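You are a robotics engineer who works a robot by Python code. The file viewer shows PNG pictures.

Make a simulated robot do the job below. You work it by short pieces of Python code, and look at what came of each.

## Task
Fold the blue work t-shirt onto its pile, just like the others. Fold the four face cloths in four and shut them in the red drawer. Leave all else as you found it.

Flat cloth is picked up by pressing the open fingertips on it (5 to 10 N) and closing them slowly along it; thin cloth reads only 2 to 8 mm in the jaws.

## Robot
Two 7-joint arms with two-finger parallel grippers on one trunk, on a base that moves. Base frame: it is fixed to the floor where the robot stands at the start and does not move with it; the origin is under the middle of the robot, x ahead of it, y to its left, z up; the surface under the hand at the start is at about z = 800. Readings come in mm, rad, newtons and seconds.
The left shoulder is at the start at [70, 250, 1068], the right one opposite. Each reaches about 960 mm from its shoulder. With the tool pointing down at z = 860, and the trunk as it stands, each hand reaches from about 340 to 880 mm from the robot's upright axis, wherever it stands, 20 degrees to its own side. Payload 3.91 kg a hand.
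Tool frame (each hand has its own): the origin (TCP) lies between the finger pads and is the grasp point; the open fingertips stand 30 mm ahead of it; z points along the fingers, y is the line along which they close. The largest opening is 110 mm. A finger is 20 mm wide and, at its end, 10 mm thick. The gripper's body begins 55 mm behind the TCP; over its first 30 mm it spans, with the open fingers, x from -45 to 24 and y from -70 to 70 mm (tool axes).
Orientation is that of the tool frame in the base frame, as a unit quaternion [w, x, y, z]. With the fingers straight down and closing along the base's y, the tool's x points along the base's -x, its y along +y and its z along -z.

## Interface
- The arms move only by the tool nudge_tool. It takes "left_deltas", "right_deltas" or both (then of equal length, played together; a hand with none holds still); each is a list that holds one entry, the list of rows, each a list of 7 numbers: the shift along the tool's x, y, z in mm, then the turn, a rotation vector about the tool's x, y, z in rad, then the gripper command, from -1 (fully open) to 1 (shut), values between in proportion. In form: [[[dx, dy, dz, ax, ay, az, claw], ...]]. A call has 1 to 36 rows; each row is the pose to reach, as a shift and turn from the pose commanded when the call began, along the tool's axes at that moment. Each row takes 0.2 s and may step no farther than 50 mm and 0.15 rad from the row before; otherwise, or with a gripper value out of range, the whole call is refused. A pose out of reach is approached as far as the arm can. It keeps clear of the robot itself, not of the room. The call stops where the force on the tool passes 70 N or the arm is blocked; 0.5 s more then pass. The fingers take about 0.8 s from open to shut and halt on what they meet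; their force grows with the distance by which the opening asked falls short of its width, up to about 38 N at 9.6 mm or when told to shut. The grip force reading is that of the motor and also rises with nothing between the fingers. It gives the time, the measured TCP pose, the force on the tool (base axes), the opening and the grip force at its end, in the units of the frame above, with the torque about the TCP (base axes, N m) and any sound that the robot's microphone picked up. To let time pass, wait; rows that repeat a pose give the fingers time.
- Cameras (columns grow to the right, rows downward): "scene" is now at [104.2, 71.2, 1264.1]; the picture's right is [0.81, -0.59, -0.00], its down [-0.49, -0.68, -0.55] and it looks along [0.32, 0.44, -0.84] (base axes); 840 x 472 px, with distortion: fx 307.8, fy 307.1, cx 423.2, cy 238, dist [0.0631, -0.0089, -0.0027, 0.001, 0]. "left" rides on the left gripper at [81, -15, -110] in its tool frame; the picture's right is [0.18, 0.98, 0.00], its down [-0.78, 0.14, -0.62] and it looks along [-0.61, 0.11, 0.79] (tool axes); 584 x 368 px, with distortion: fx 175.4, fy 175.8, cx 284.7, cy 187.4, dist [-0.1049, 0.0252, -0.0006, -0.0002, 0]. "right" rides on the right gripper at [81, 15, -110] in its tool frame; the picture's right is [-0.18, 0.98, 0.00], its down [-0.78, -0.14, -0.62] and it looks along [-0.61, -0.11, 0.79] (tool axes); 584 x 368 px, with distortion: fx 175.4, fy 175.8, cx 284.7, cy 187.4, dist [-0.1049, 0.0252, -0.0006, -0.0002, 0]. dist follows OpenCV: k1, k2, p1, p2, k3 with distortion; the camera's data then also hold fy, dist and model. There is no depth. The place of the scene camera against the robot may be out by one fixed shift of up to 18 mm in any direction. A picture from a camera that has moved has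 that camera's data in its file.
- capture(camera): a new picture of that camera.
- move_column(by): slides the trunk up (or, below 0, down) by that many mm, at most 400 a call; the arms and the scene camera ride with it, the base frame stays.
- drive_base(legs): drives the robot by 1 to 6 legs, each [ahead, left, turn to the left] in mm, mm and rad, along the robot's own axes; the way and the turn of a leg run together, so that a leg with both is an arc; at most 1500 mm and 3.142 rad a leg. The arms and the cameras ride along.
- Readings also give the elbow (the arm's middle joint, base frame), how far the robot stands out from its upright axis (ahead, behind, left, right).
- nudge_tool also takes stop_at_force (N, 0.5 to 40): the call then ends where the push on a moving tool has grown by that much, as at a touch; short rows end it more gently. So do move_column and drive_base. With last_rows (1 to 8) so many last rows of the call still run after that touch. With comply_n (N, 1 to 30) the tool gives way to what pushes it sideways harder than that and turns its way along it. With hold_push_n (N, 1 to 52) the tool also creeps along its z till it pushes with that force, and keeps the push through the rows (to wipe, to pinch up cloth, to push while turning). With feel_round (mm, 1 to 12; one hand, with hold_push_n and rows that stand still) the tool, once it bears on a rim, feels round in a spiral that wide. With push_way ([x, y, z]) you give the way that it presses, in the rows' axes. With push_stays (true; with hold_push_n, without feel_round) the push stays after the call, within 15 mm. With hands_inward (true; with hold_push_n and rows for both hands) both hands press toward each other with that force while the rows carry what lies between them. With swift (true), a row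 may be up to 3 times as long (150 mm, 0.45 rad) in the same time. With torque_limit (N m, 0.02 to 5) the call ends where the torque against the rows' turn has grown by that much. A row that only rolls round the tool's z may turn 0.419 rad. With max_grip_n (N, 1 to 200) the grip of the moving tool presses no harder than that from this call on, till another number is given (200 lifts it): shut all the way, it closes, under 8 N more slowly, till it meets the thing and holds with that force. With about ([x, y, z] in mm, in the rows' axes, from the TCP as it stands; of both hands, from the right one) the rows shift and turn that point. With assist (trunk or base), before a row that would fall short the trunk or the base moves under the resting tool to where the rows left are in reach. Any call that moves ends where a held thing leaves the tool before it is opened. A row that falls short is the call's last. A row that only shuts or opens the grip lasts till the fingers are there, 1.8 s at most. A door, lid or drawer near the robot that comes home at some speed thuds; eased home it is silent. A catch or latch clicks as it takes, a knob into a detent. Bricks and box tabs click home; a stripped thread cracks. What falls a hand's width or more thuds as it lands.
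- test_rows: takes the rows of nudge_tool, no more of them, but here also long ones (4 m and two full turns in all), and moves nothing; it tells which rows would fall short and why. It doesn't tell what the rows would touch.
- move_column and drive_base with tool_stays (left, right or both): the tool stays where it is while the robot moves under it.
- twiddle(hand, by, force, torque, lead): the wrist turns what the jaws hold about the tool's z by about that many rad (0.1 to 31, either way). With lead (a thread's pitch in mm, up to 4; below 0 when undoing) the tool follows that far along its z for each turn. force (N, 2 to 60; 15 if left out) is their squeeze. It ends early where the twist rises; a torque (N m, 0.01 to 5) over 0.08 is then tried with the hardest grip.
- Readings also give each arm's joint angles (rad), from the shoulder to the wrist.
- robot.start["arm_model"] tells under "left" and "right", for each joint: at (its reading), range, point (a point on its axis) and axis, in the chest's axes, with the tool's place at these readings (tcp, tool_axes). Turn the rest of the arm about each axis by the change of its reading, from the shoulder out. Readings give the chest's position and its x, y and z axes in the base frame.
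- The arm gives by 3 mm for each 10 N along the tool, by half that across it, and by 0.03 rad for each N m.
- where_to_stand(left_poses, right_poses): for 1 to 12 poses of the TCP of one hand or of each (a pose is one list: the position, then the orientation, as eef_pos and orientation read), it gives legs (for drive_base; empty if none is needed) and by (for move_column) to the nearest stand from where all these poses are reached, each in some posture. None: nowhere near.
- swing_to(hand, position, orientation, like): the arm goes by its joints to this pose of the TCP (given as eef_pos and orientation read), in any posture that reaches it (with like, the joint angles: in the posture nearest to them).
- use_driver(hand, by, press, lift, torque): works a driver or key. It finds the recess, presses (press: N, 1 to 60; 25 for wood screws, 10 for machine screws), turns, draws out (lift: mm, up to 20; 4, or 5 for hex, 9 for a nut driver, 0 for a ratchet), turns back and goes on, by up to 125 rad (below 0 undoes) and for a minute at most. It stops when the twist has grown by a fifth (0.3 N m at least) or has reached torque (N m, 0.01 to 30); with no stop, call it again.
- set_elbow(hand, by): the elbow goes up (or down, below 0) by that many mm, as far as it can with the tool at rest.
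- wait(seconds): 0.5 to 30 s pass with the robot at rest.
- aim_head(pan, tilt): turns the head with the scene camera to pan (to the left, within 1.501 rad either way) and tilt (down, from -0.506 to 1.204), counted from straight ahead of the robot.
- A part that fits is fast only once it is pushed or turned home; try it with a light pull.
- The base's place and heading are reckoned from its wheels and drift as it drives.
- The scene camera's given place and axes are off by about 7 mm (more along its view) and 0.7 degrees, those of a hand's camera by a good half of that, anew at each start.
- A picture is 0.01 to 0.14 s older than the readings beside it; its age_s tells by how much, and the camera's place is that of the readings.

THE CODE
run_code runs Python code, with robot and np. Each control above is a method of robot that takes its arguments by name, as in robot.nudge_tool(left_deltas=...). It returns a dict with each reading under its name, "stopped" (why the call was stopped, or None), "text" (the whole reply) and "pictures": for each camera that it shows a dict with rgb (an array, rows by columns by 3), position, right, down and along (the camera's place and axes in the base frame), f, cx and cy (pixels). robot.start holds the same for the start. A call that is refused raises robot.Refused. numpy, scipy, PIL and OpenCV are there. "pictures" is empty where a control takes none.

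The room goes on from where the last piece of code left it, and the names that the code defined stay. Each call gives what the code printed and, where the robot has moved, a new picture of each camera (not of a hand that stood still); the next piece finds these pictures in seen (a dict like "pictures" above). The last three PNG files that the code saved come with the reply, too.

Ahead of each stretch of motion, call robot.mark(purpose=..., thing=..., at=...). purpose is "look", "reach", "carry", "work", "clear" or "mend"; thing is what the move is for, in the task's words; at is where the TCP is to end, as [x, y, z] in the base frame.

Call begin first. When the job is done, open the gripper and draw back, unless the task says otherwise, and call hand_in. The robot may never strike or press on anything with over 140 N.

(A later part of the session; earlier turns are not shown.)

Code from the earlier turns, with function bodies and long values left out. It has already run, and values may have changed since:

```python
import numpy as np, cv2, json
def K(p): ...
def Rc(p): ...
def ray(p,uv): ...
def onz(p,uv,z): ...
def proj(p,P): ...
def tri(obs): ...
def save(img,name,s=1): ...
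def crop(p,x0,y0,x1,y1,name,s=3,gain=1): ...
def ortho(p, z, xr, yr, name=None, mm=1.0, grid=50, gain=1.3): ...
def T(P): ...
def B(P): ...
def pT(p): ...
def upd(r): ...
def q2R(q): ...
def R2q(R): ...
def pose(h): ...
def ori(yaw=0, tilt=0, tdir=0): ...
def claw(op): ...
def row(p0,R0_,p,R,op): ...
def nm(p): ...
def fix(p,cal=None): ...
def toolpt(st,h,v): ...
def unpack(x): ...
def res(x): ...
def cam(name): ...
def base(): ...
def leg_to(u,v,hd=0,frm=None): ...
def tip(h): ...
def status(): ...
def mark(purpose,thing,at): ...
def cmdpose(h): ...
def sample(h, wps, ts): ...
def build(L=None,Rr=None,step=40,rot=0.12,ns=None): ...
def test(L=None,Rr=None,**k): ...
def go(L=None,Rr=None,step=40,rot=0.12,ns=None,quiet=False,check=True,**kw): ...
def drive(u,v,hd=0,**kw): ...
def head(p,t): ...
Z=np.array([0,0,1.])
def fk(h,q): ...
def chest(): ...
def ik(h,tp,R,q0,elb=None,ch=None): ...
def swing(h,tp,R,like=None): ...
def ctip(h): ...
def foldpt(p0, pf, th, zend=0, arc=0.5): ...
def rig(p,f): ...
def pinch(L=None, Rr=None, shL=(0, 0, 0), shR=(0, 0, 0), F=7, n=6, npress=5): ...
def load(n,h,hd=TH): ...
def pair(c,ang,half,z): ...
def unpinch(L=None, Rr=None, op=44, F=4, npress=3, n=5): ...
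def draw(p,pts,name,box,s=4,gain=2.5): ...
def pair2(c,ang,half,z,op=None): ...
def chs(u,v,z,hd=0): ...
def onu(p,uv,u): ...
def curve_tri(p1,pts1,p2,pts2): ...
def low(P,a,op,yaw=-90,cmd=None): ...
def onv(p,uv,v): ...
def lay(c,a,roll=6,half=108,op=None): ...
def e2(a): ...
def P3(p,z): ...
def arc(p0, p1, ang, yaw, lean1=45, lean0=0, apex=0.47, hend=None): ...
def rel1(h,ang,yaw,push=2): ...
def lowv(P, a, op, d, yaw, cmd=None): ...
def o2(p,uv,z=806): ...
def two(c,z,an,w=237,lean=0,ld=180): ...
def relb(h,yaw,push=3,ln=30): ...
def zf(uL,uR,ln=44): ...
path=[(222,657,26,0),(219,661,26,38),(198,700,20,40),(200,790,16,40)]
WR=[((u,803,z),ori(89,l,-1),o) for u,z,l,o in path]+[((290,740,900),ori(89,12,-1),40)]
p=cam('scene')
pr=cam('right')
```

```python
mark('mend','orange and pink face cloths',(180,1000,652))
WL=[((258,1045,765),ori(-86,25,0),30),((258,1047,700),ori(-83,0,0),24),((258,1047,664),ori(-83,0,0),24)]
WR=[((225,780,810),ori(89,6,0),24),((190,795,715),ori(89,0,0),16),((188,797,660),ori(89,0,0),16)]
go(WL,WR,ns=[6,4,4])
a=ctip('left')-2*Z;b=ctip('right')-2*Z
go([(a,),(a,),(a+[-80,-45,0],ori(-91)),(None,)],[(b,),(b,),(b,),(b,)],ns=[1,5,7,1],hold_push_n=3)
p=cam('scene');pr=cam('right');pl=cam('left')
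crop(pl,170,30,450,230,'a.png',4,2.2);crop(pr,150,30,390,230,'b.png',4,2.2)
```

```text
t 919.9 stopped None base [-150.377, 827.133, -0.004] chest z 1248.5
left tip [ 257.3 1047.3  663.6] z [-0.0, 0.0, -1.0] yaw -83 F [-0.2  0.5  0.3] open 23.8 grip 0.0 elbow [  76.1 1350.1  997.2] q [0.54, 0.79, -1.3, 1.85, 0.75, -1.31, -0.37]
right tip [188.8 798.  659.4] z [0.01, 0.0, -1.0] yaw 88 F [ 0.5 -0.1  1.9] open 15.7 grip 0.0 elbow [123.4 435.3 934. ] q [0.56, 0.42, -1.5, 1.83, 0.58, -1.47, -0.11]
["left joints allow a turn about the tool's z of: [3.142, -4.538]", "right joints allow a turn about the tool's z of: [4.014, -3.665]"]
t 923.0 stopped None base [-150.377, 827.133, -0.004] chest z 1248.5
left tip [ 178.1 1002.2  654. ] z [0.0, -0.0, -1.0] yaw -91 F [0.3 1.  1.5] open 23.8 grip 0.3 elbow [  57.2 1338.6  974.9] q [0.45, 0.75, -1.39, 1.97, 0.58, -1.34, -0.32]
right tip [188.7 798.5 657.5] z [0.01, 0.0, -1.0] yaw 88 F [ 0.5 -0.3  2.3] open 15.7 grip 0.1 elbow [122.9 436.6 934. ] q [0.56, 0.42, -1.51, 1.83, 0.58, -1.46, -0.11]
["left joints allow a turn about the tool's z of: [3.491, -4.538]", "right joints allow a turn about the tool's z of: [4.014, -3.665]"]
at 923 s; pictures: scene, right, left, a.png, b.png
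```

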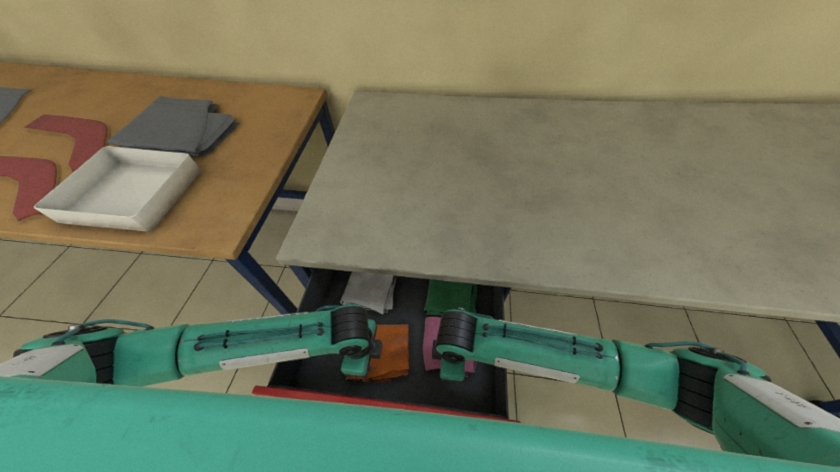

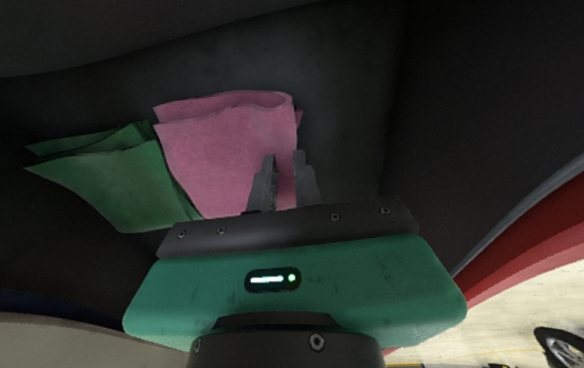

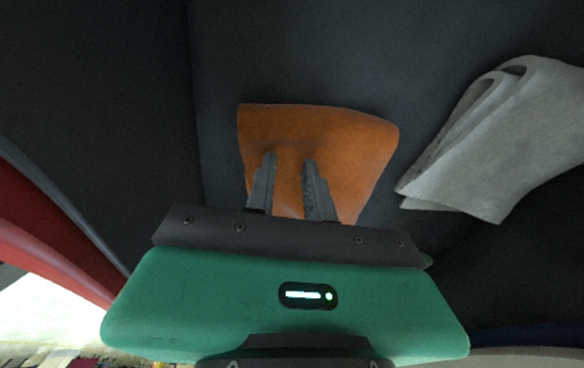

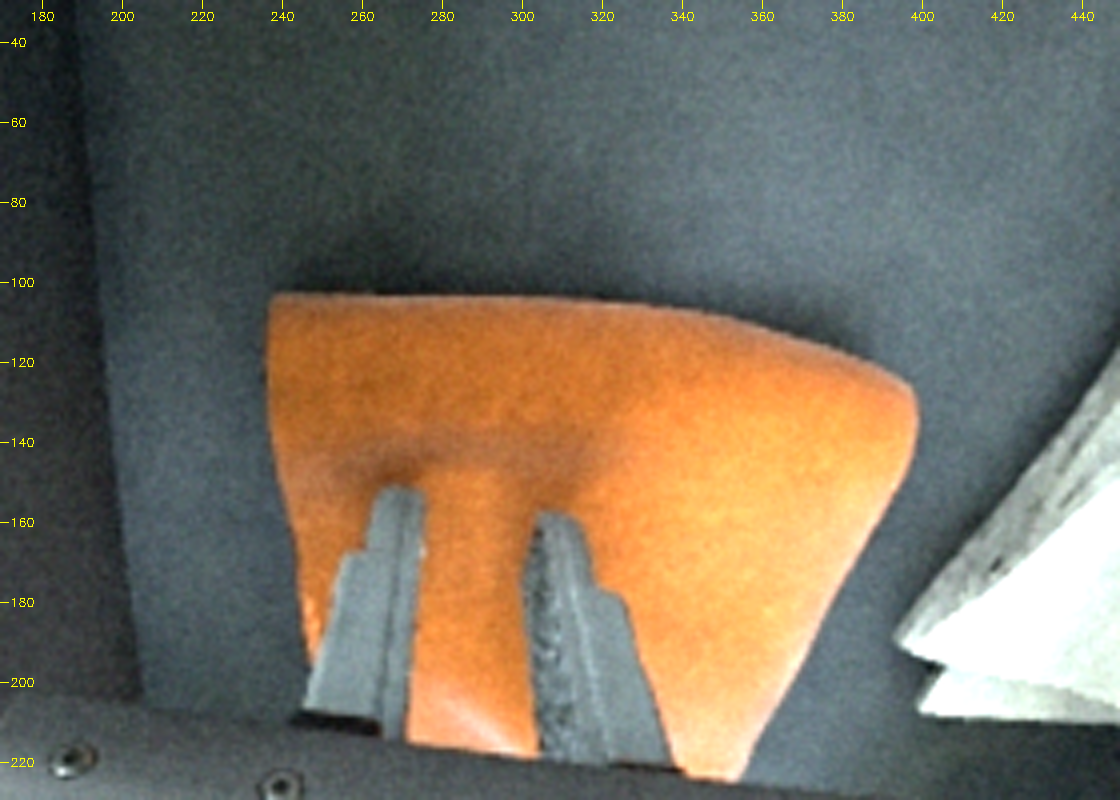

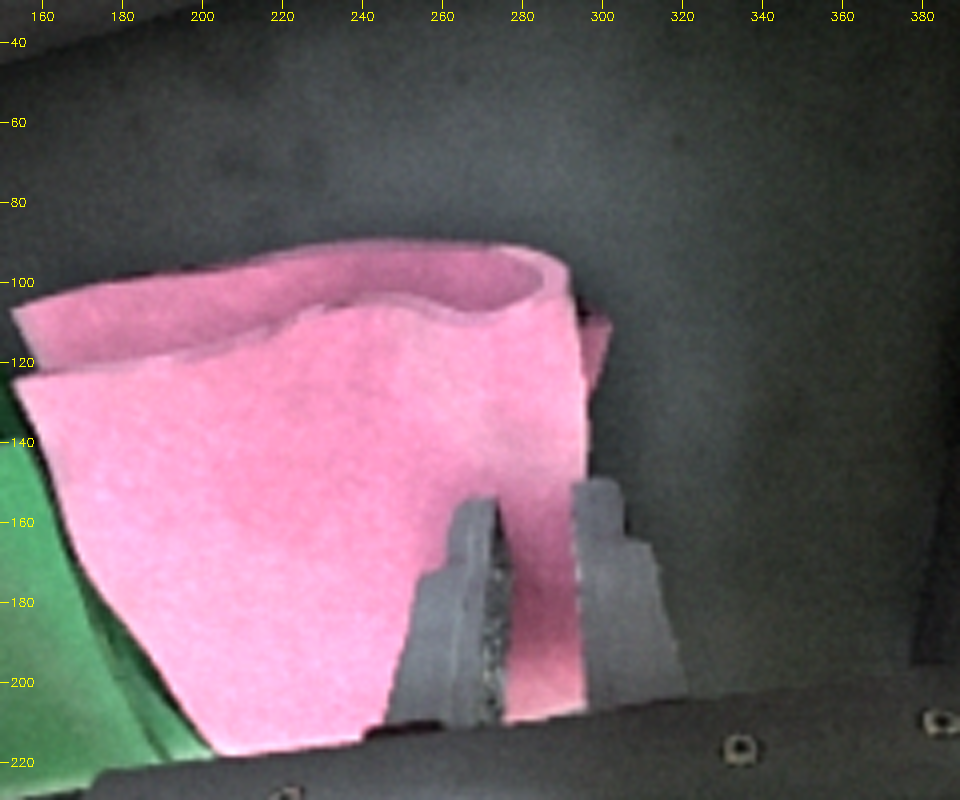

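```python
ortho(pr,648,(130,330),(690,890),'c.png',0.3,20,2.2)
print(onz(pl,(237,103),648).round(),onz(pl,(320,105),648).round(),onz(pl,(396,125),650).round())
mark('mend','orange face cloth',(205,1032,650))
WL=[((180,1003,700),ori(-88),30),((208,1030,745),ori(0,10,270),52)]
WR=[((190,798,705),ori(89),20),((205,770,790),ori(89,10,0),30)]
go(WL,WR,ns=[3,11])
p=cam('scene');pr=cam('right');pl=cam('left')
ortho(pl,648,(100,330),(870,1100),'a.png',0.3,20,2.2);ortho(pr,648,(130,330),(690,890),'b.png',0.3,20,2.2)
```

```text
[ 131. 1048.  648.] [ 195. 1057.  648.] [ 262. 1055.  650.]
t 926.6 stopped None base [-150.377, 827.133, -0.004] chest z 1249.1
left tip [ 208.4 1030.3  743.3] z [-0.0, -0.17, -0.99] yaw 0 F [-0.4  0.6  0.2] open 52.9 grip 0.1 elbow [  -9.7 1367.6  979.9] q [0.21, 0.84, -0.87, 2.14, 0.77, -1.42, 0.97]
right tip [206.2 770.1 788.6] z [0.16, -0.0, -0.99] yaw 89 F [ 0.6 -0.3  0.8] open 28.8 grip 0.0 elbow [147.  401.3 970.8] q [0.67, 0.51, -1.44, 2.18, 0.57, -1.7, -0.03]
["left joints allow a turn about the tool's z of: [4.363, -2.967]", "right joints allow a turn about the tool's z of: [4.014, -3.84]"]
at 927 s; pictures: scene, right, left, c.png, a.png, b.png
```

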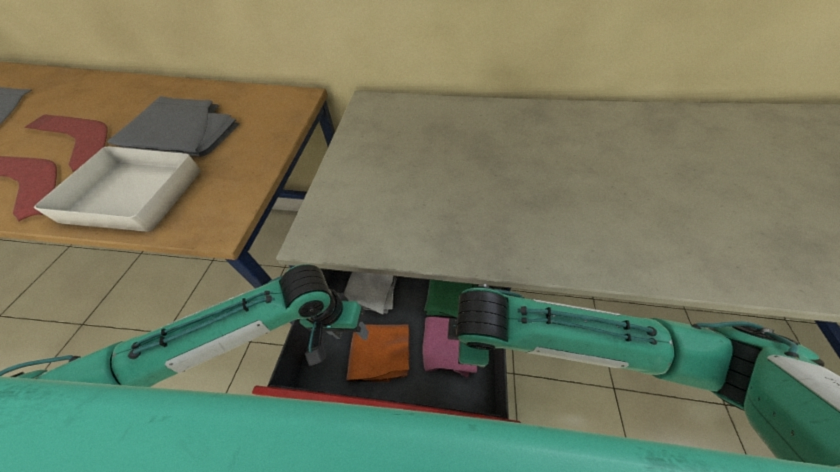

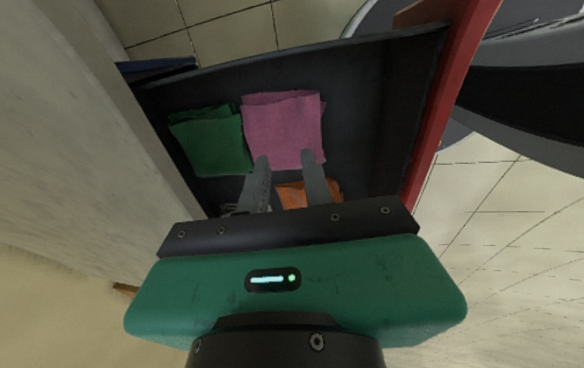

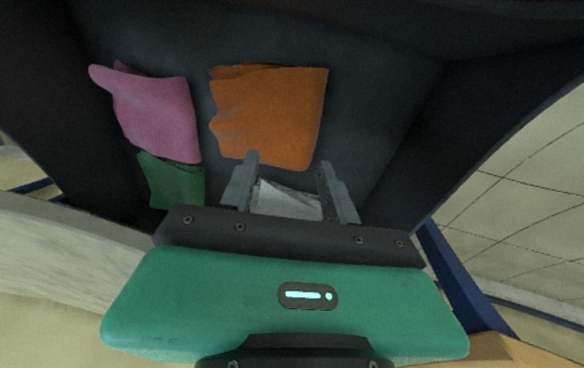

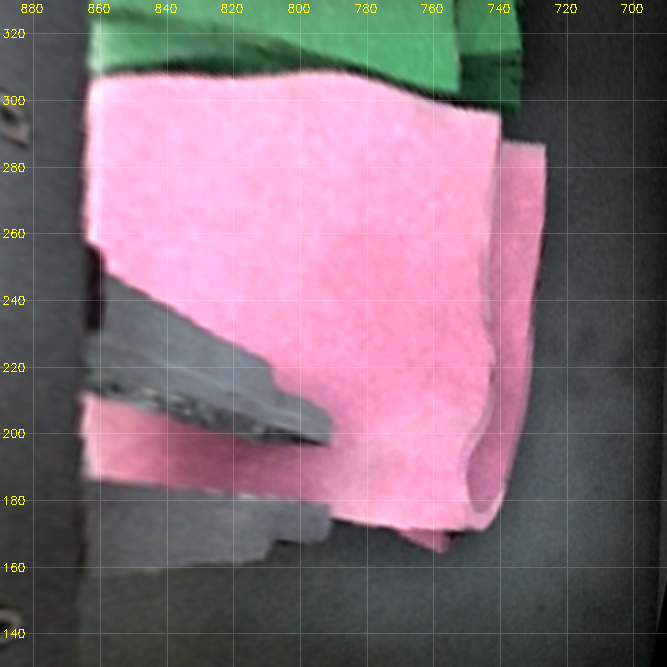

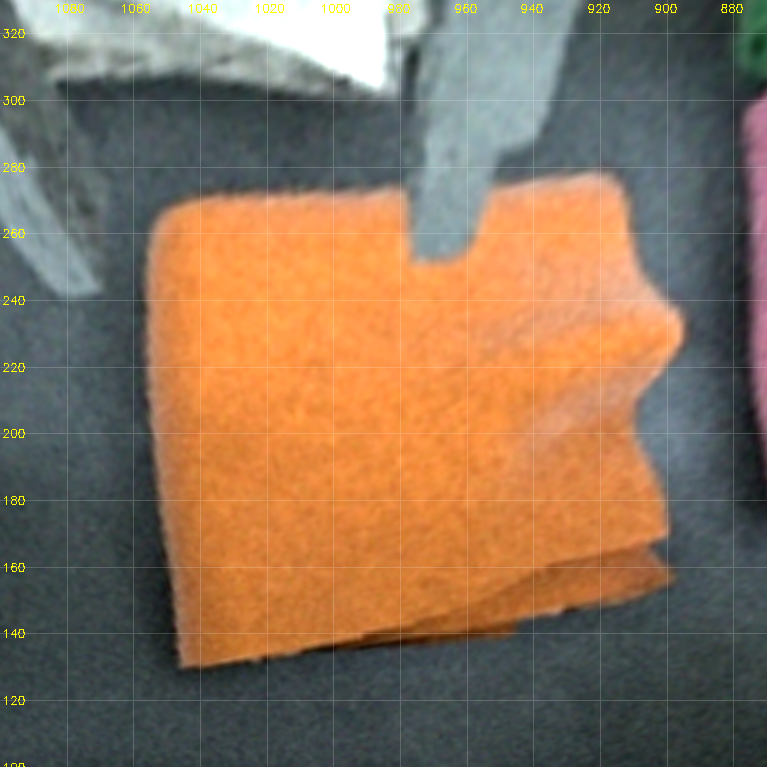

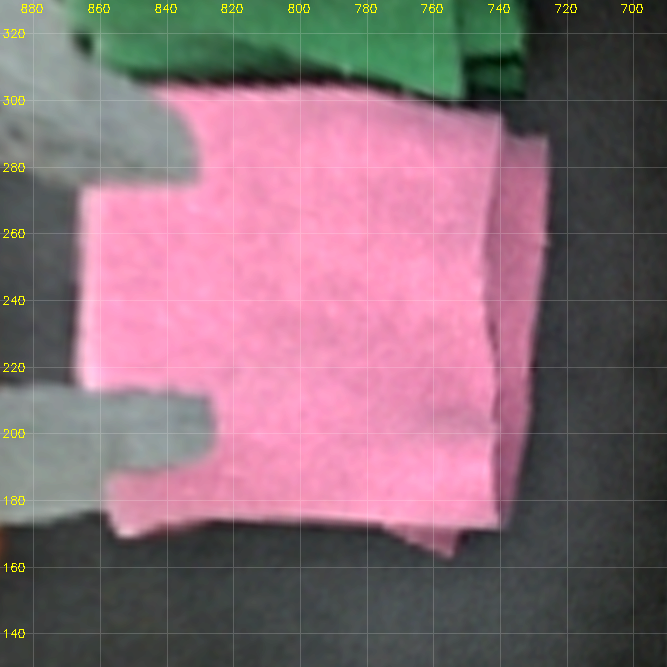

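```python
crop(pl,75,45,345,185,'a.png',4,2.4);crop(p,335,305,490,395,'b.png',8,1.6);crop(pr,230,75,350,215,'c.png',7,2.4)
print(tri([(pl,(90,67)),(pr,(320,95))]),tri([(pl,(117,61)),(pr,(327,103))]))
```

```text
(array([173.2, 740.2, 671.3]), [3.1, 3.1]) (array([163.8, 757.4, 646.8]), [2.4, 2.4])
at 927 s; pictures: a.png, b.png, c.png
```

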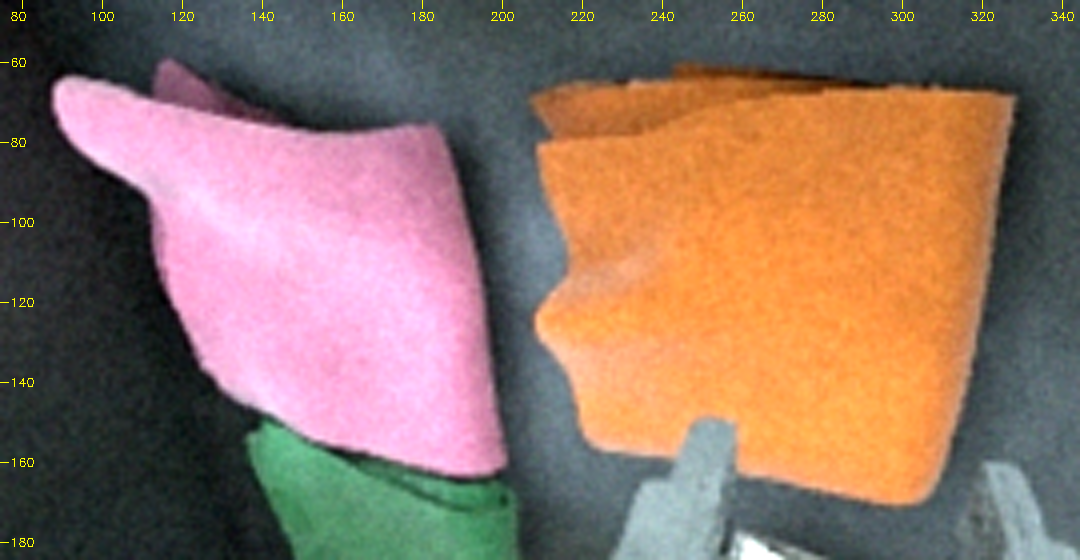

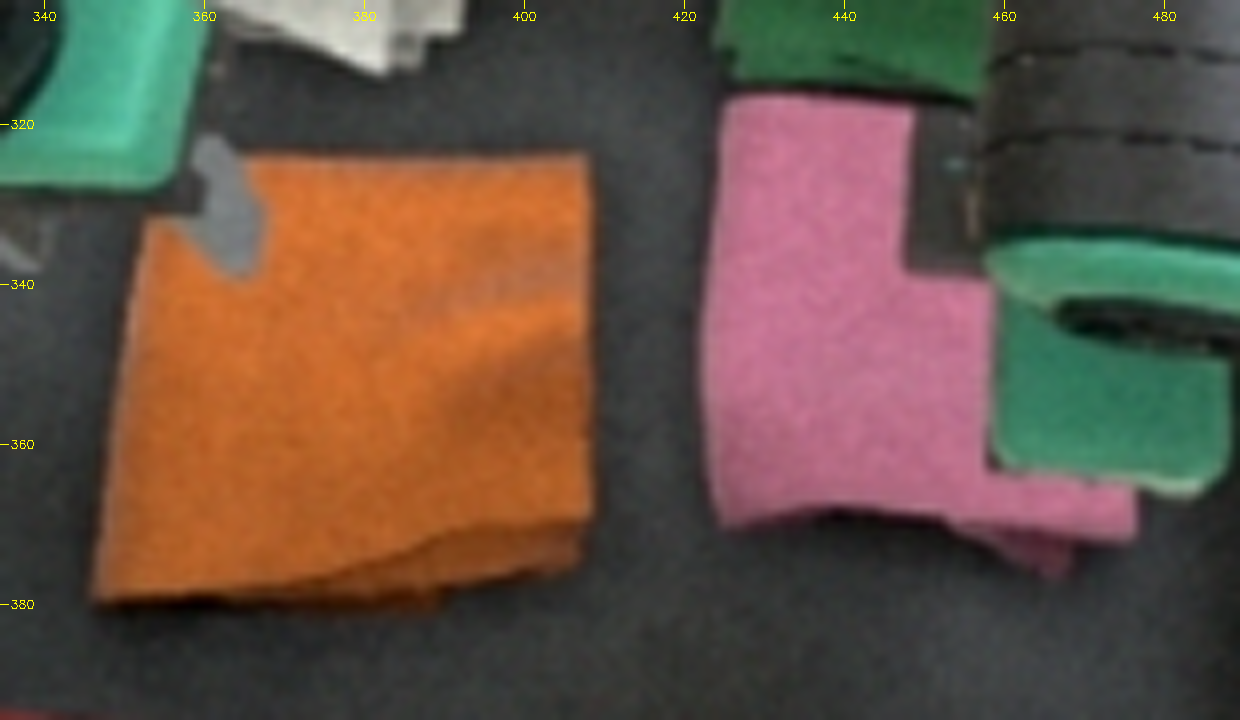

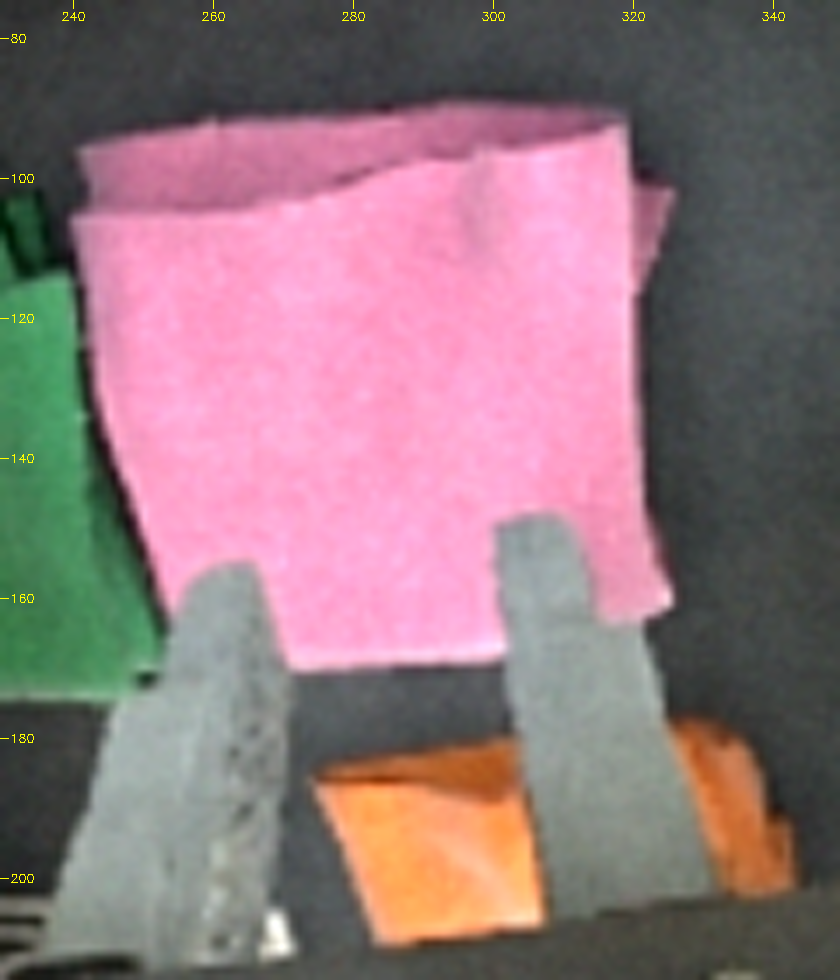

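```python
ang=272;ex=e2(ang);yaw=2
b0=np.array([212,900,0.])-16*ex
mark('mend','orange face cloth',P3(b0,648))
Rp=ori(yaw,6,ang+180)
WL=[((210,1005,735),ori(1,5,270),44),((211,940,715),ori(2,2,90),38),(P3(b0,680),Rp,36),(P3(b0,651),Rp,36)]
WR=[((240,700,870),ori(80,8,0),30),((290,560,930),ori(60,2,0),30),((300,500,950),ori(50),30),((300,490,955),ori(48),30)]
go(WL,WR,ns=[3,4,3,3],quiet=True)
pinch(True,None,-13*ex,F=6)
p=cam('scene');pl=cam('left');crop(pl,200,60,420,230,'a.png',5,2.2)
```

```text
t 933.3 stopped None base [-150.416, 827.041, -0.004] chest z 1248.6
left tip [211.4 927.6 643.8] z [0.0, 0.1, -0.99] yaw 2 F [-0.6 -1.1  4.7] open 3.4 grip 38.1 elbow [  37.6 1232.8  897.2] q [0.3, 0.44, -1.14, 1.8, 0.4, -1.62, 1.14]
right tip [299.3 489.5 955.6] z [0.0, -0.0, -1.0] yaw 48 F [ 0.6 -0.5  0.9] open 28.8 grip 0.0 elbow [  49.8  216.5 1139. ] q [0.78, 1.18, -0.87, 2.18, 1.31, -1.69, 0.05]
["left joints allow a turn about the tool's z of: [5.061, -2.618]"]
at 933 s; pictures: scene, right, left, a.png
```

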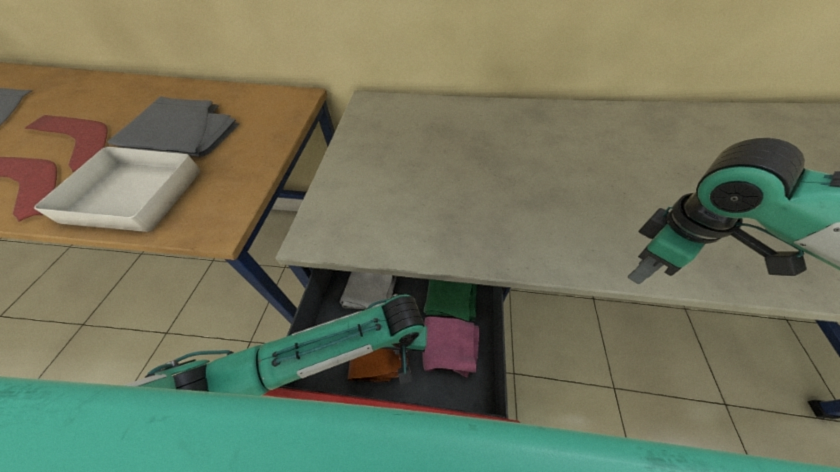

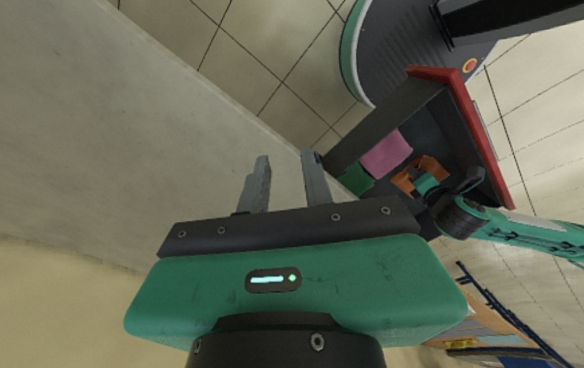

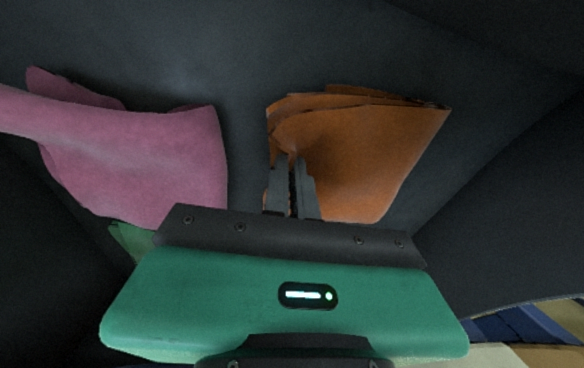

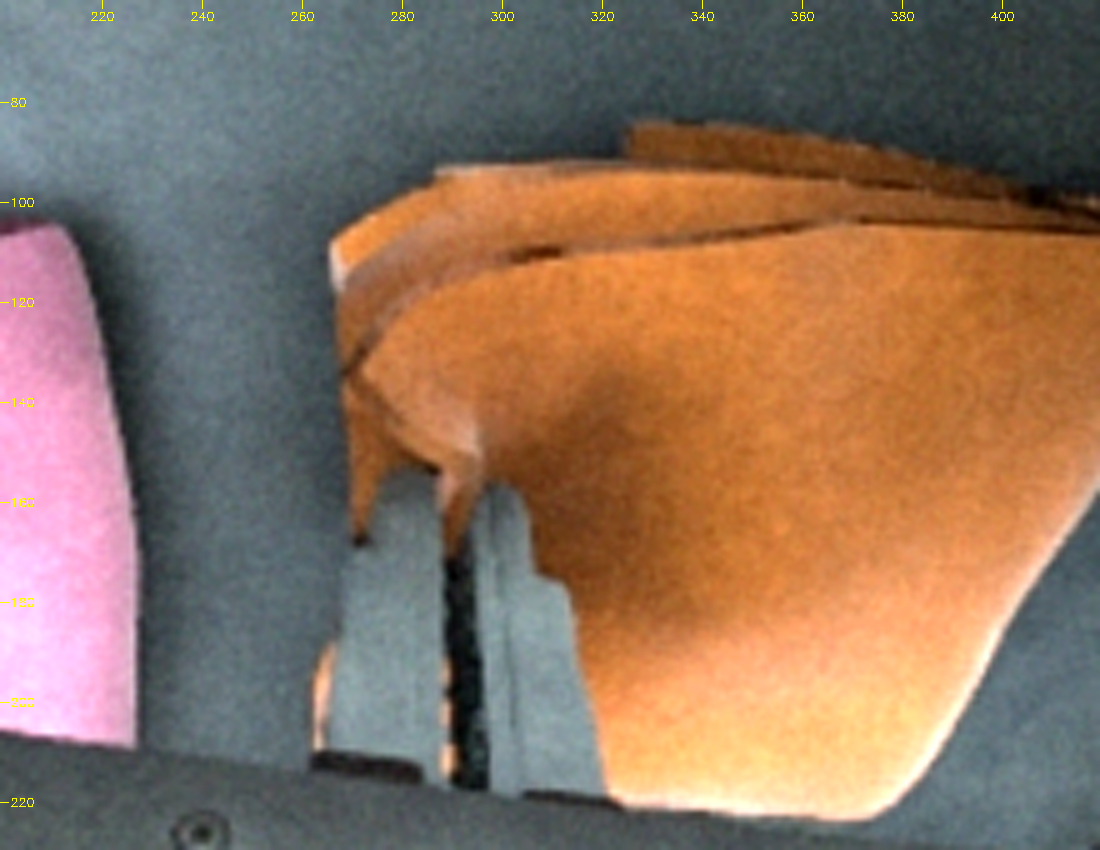

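```python
for n,uv,z in[('2nd',(266,110),650),('3rd',(287,94),645),('4th',(326,86),641),('2nd edge',(270,165),645),('spine near',(451,108),650),('far right',(263,195),655)]:print(n,onz(pl,uv,z).round())
ortho(pl,644,(110,300),(860,1080),'a.png',0.22,10,2.2)
pr=cam('right');crop(pr,380,140,460,210,'b.png',12,2.2)
```

```text
2nd [166. 900. 650.]
3rd [154. 913. 645.]
4th [143. 941. 641.]
2nd edge [214. 911. 645.]
spine near [ 133. 1048.  650.]
far right [242. 908. 655.]
at 933 s; pictures: a.png, b.png
```

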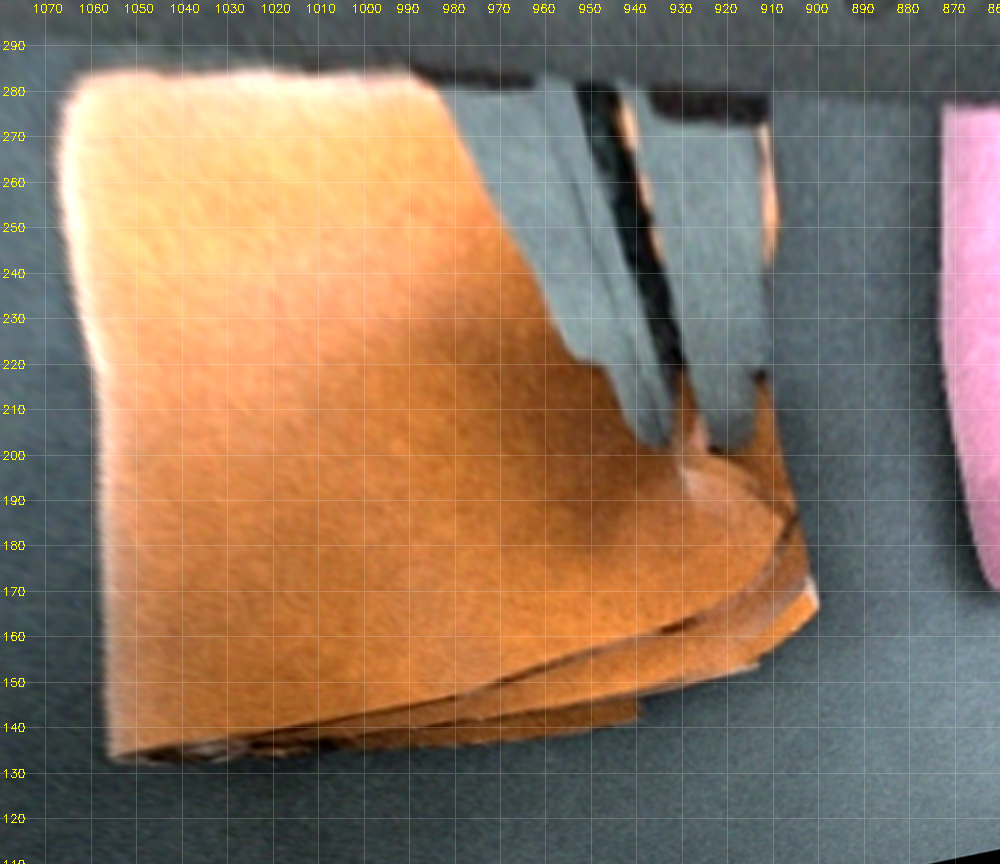

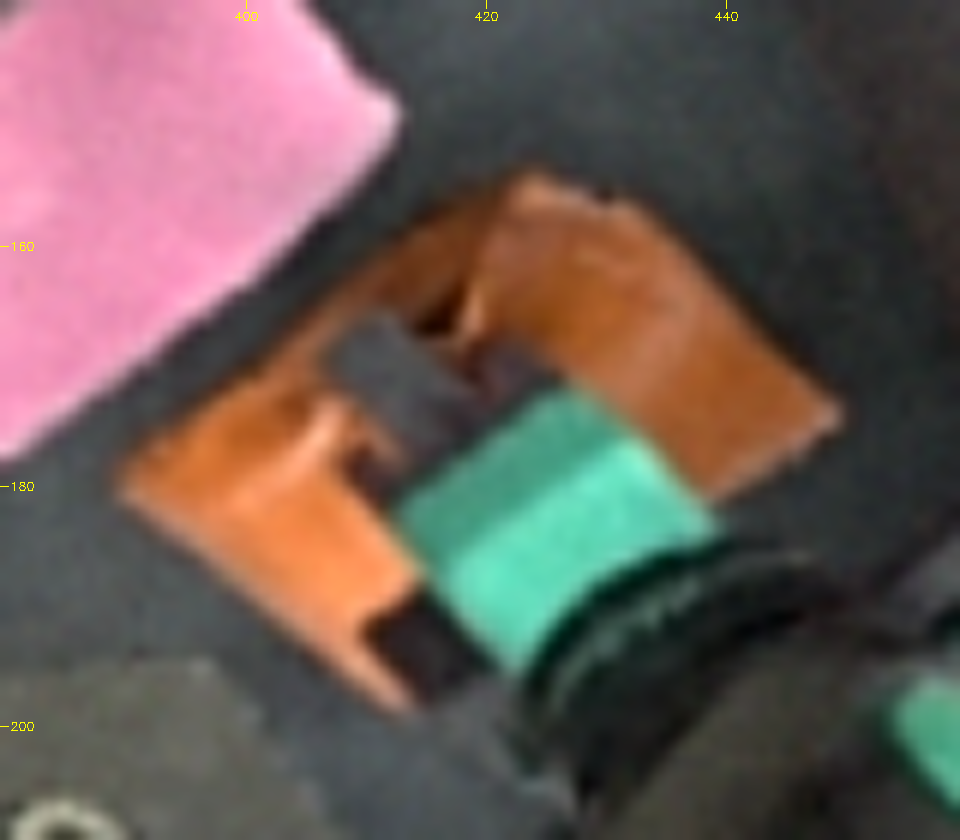

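```python
ang=278;ex=e2(ang);yaw=8
Rp=ori(yaw,15,ang+180)
c=np.array([211,918,0.])
mark('mend','orange face cloth',P3(c,643))
go([((211,927,651),ori(3,8,92),6),(P3(c,653),Rp,32),(P3(c,647),Rp,32)],None,ns=[1,4,2],quiet=True)
pl=cam('left');crop(pl,200,60,420,230,'b.png',5,2.2)
print(onz(pl,(270,165),642))
status()
```

```text
[216.3 903.9 642. ]
t 935.1 stopped None base [-150.377, 827.133, -0.004] chest z 1248.6
left tip [210.7 919.1 645.8] z [-0.04, 0.26, -0.97] yaw 8 F [-0.7  1.1  0.7] open 32.5 grip 0.0 elbow [  49.1 1192.2  886. ] q [0.32, 0.33, -1.15, 1.71, 0.35, -1.8, 1.26]
right tip [299.4 489.6 955.6] z [0.0, 0.0, -1.0] yaw 48 F [ 0.5 -0.7  0.9] open 28.8 grip 0.1 elbow [  49.8  216.5 1139. ] q [0.78, 1.18, -0.87, 2.18, 1.31, -1.69, 0.05]
["left joints allow a turn about the tool's z of: [5.061, -2.443]"]
at 935 s; pictures: scene, left, b.png
```

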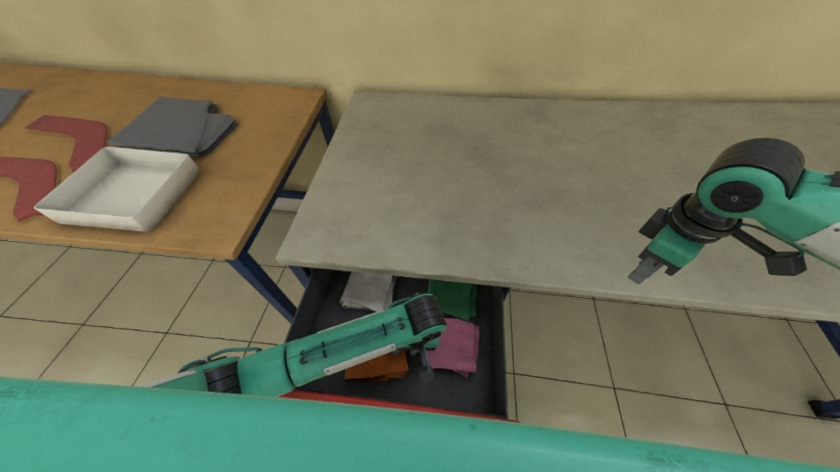

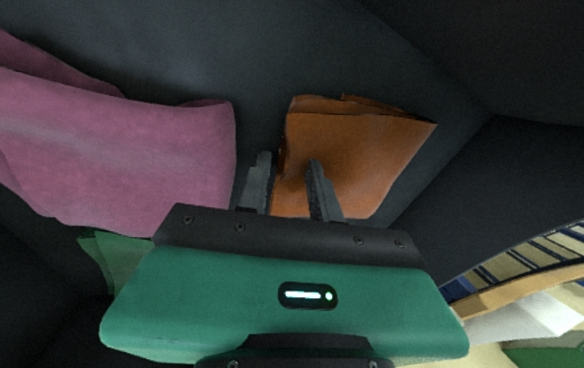

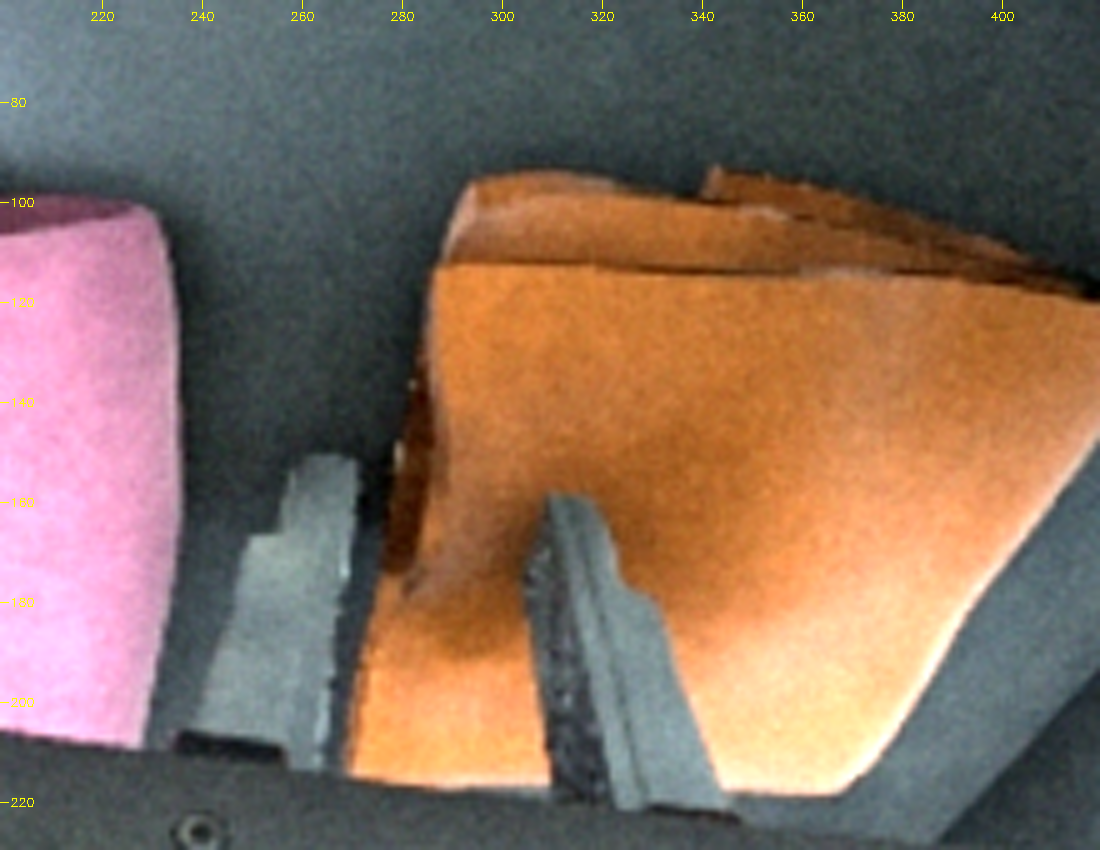

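```python
pinch(True,None,-14*ex,F=6,npress=3)
pl=cam('left');crop(pl,200,60,420,230,'b.png',5,2.2);ortho(pl,644,(110,300),(860,1080),'a.png',0.22,10,2.2)
```

```text
t 937.8 stopped None base [-150.377, 827.133, -0.004] chest z 1248.6
left tip [208.8 933.5 642.3] z [-0.04, 0.26, -0.97] yaw 8 F [-0.4 -1.   6.7] open 4.2 grip 37.9 elbow [  43.8 1203.9  889. ] q [0.31, 0.36, -1.14, 1.73, 0.35, -1.78, 1.24]
right tip [299.3 489.5 955.7] z [0.0, -0.0, -1.0] yaw 48 F [ 0.7 -0.4  1.1] open 28.8 grip 0.0 elbow [  49.8  216.5 1139. ] q [0.78, 1.18, -0.87, 2.18, 1.31, -1.69, 0.05]
["left joints allow a turn about the tool's z of: [5.061, -2.443]"]
at 938 s; pictures: scene, left, b.png, a.png
```

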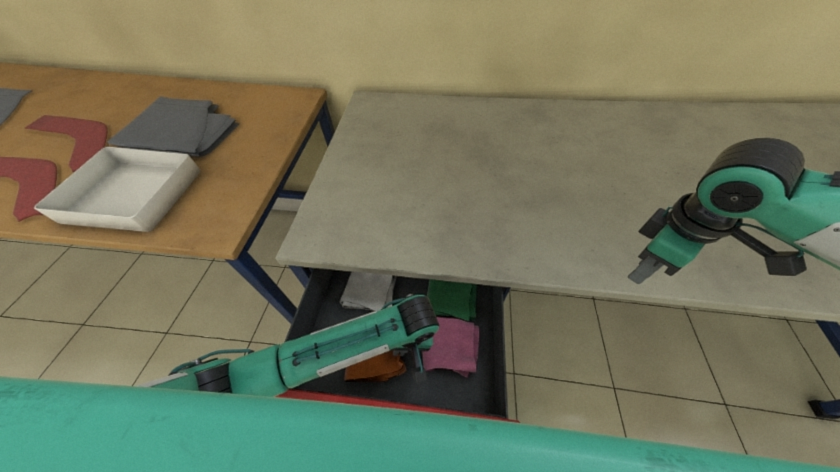

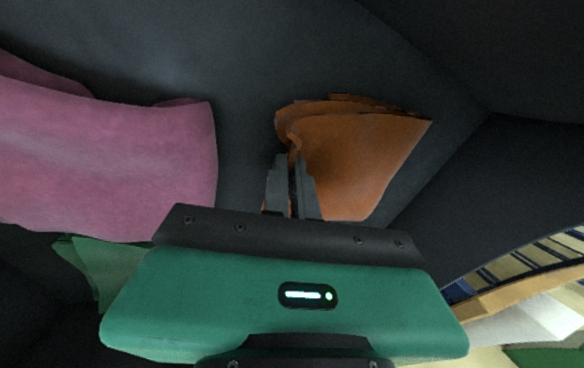

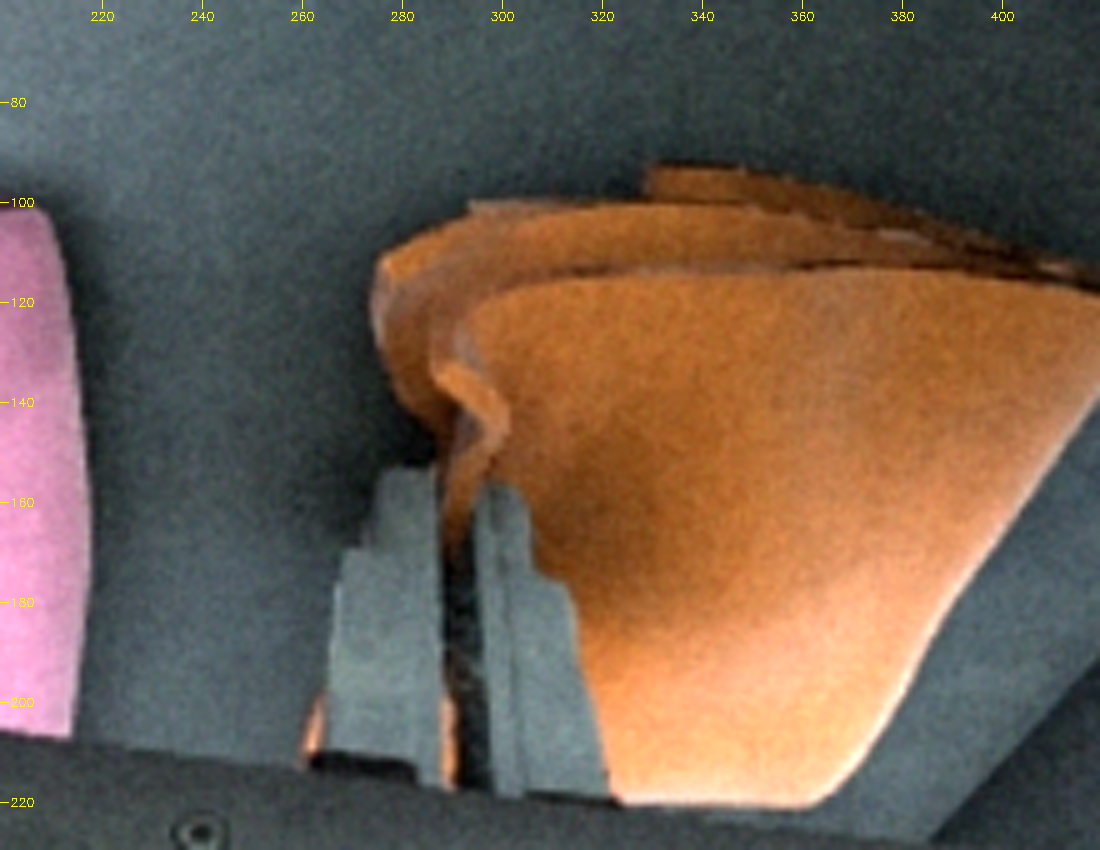

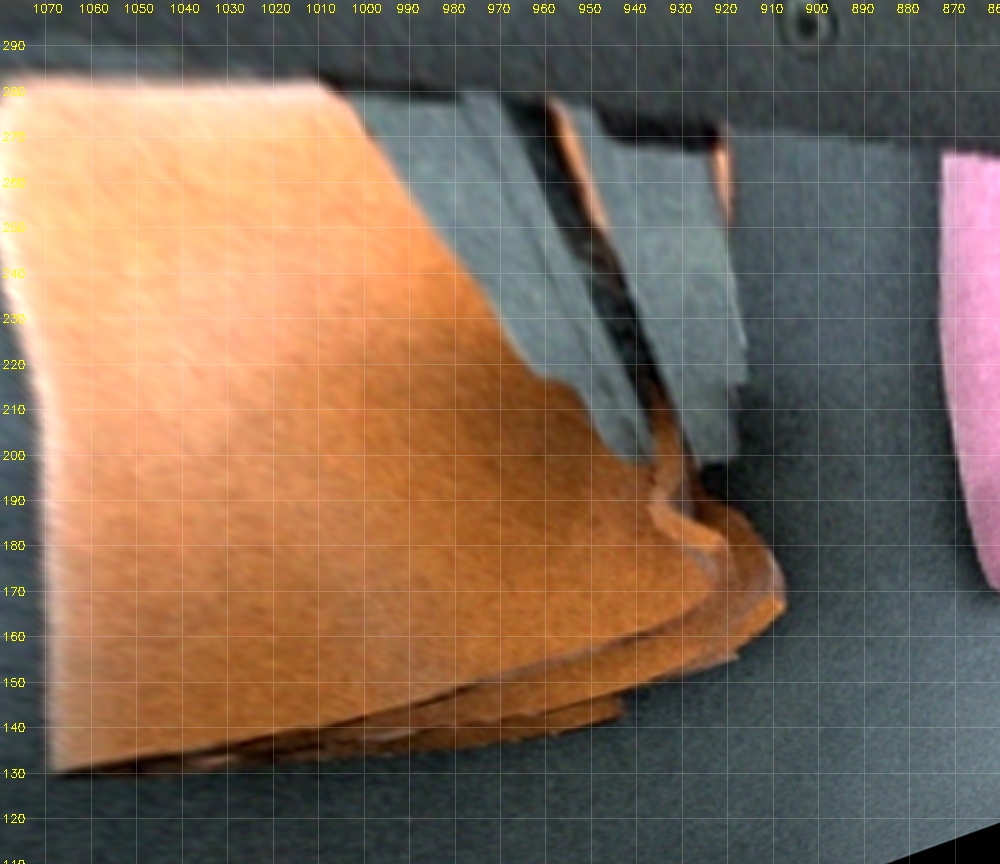

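```python
a=ctip('left')
go([(a+[-1,2,14],None,0),(a+[-6,18,40],ori(6,22,96),0)],None,ns=[2,3])
pl=cam('left');crop(pl,200,60,420,230,'b.png',5,2.2)
pr=cam('right');crop(pr,380,140,460,210,'a.png',12,2.2)
```

```text
t 939.2 stopped None base [-150.377, 827.133, -0.004] chest z 1248.5
left tip [202.2 953.  680.1] z [-0.04, 0.37, -0.93] yaw 6 F [-0.4  0.3  0.1] open 4.2 grip 38.2 elbow [  53.3 1207.9  892.8] q [0.34, 0.37, -1.17, 1.81, 0.33, -1.96, 1.24]
right tip [299.4 489.6 955.7] z [0.0, -0.0, -1.0] yaw 48 F [ 0.7 -0.4  1.3] open 28.8 grip 0.0 elbow [  49.8  216.5 1139. ] q [0.78, 1.18, -0.87, 2.18, 1.31, -1.69, 0.05]
["left joints allow a turn about the tool's z of: [5.061, -2.443]"]
at 939 s; pictures: scene, left, b.png, a.png
```

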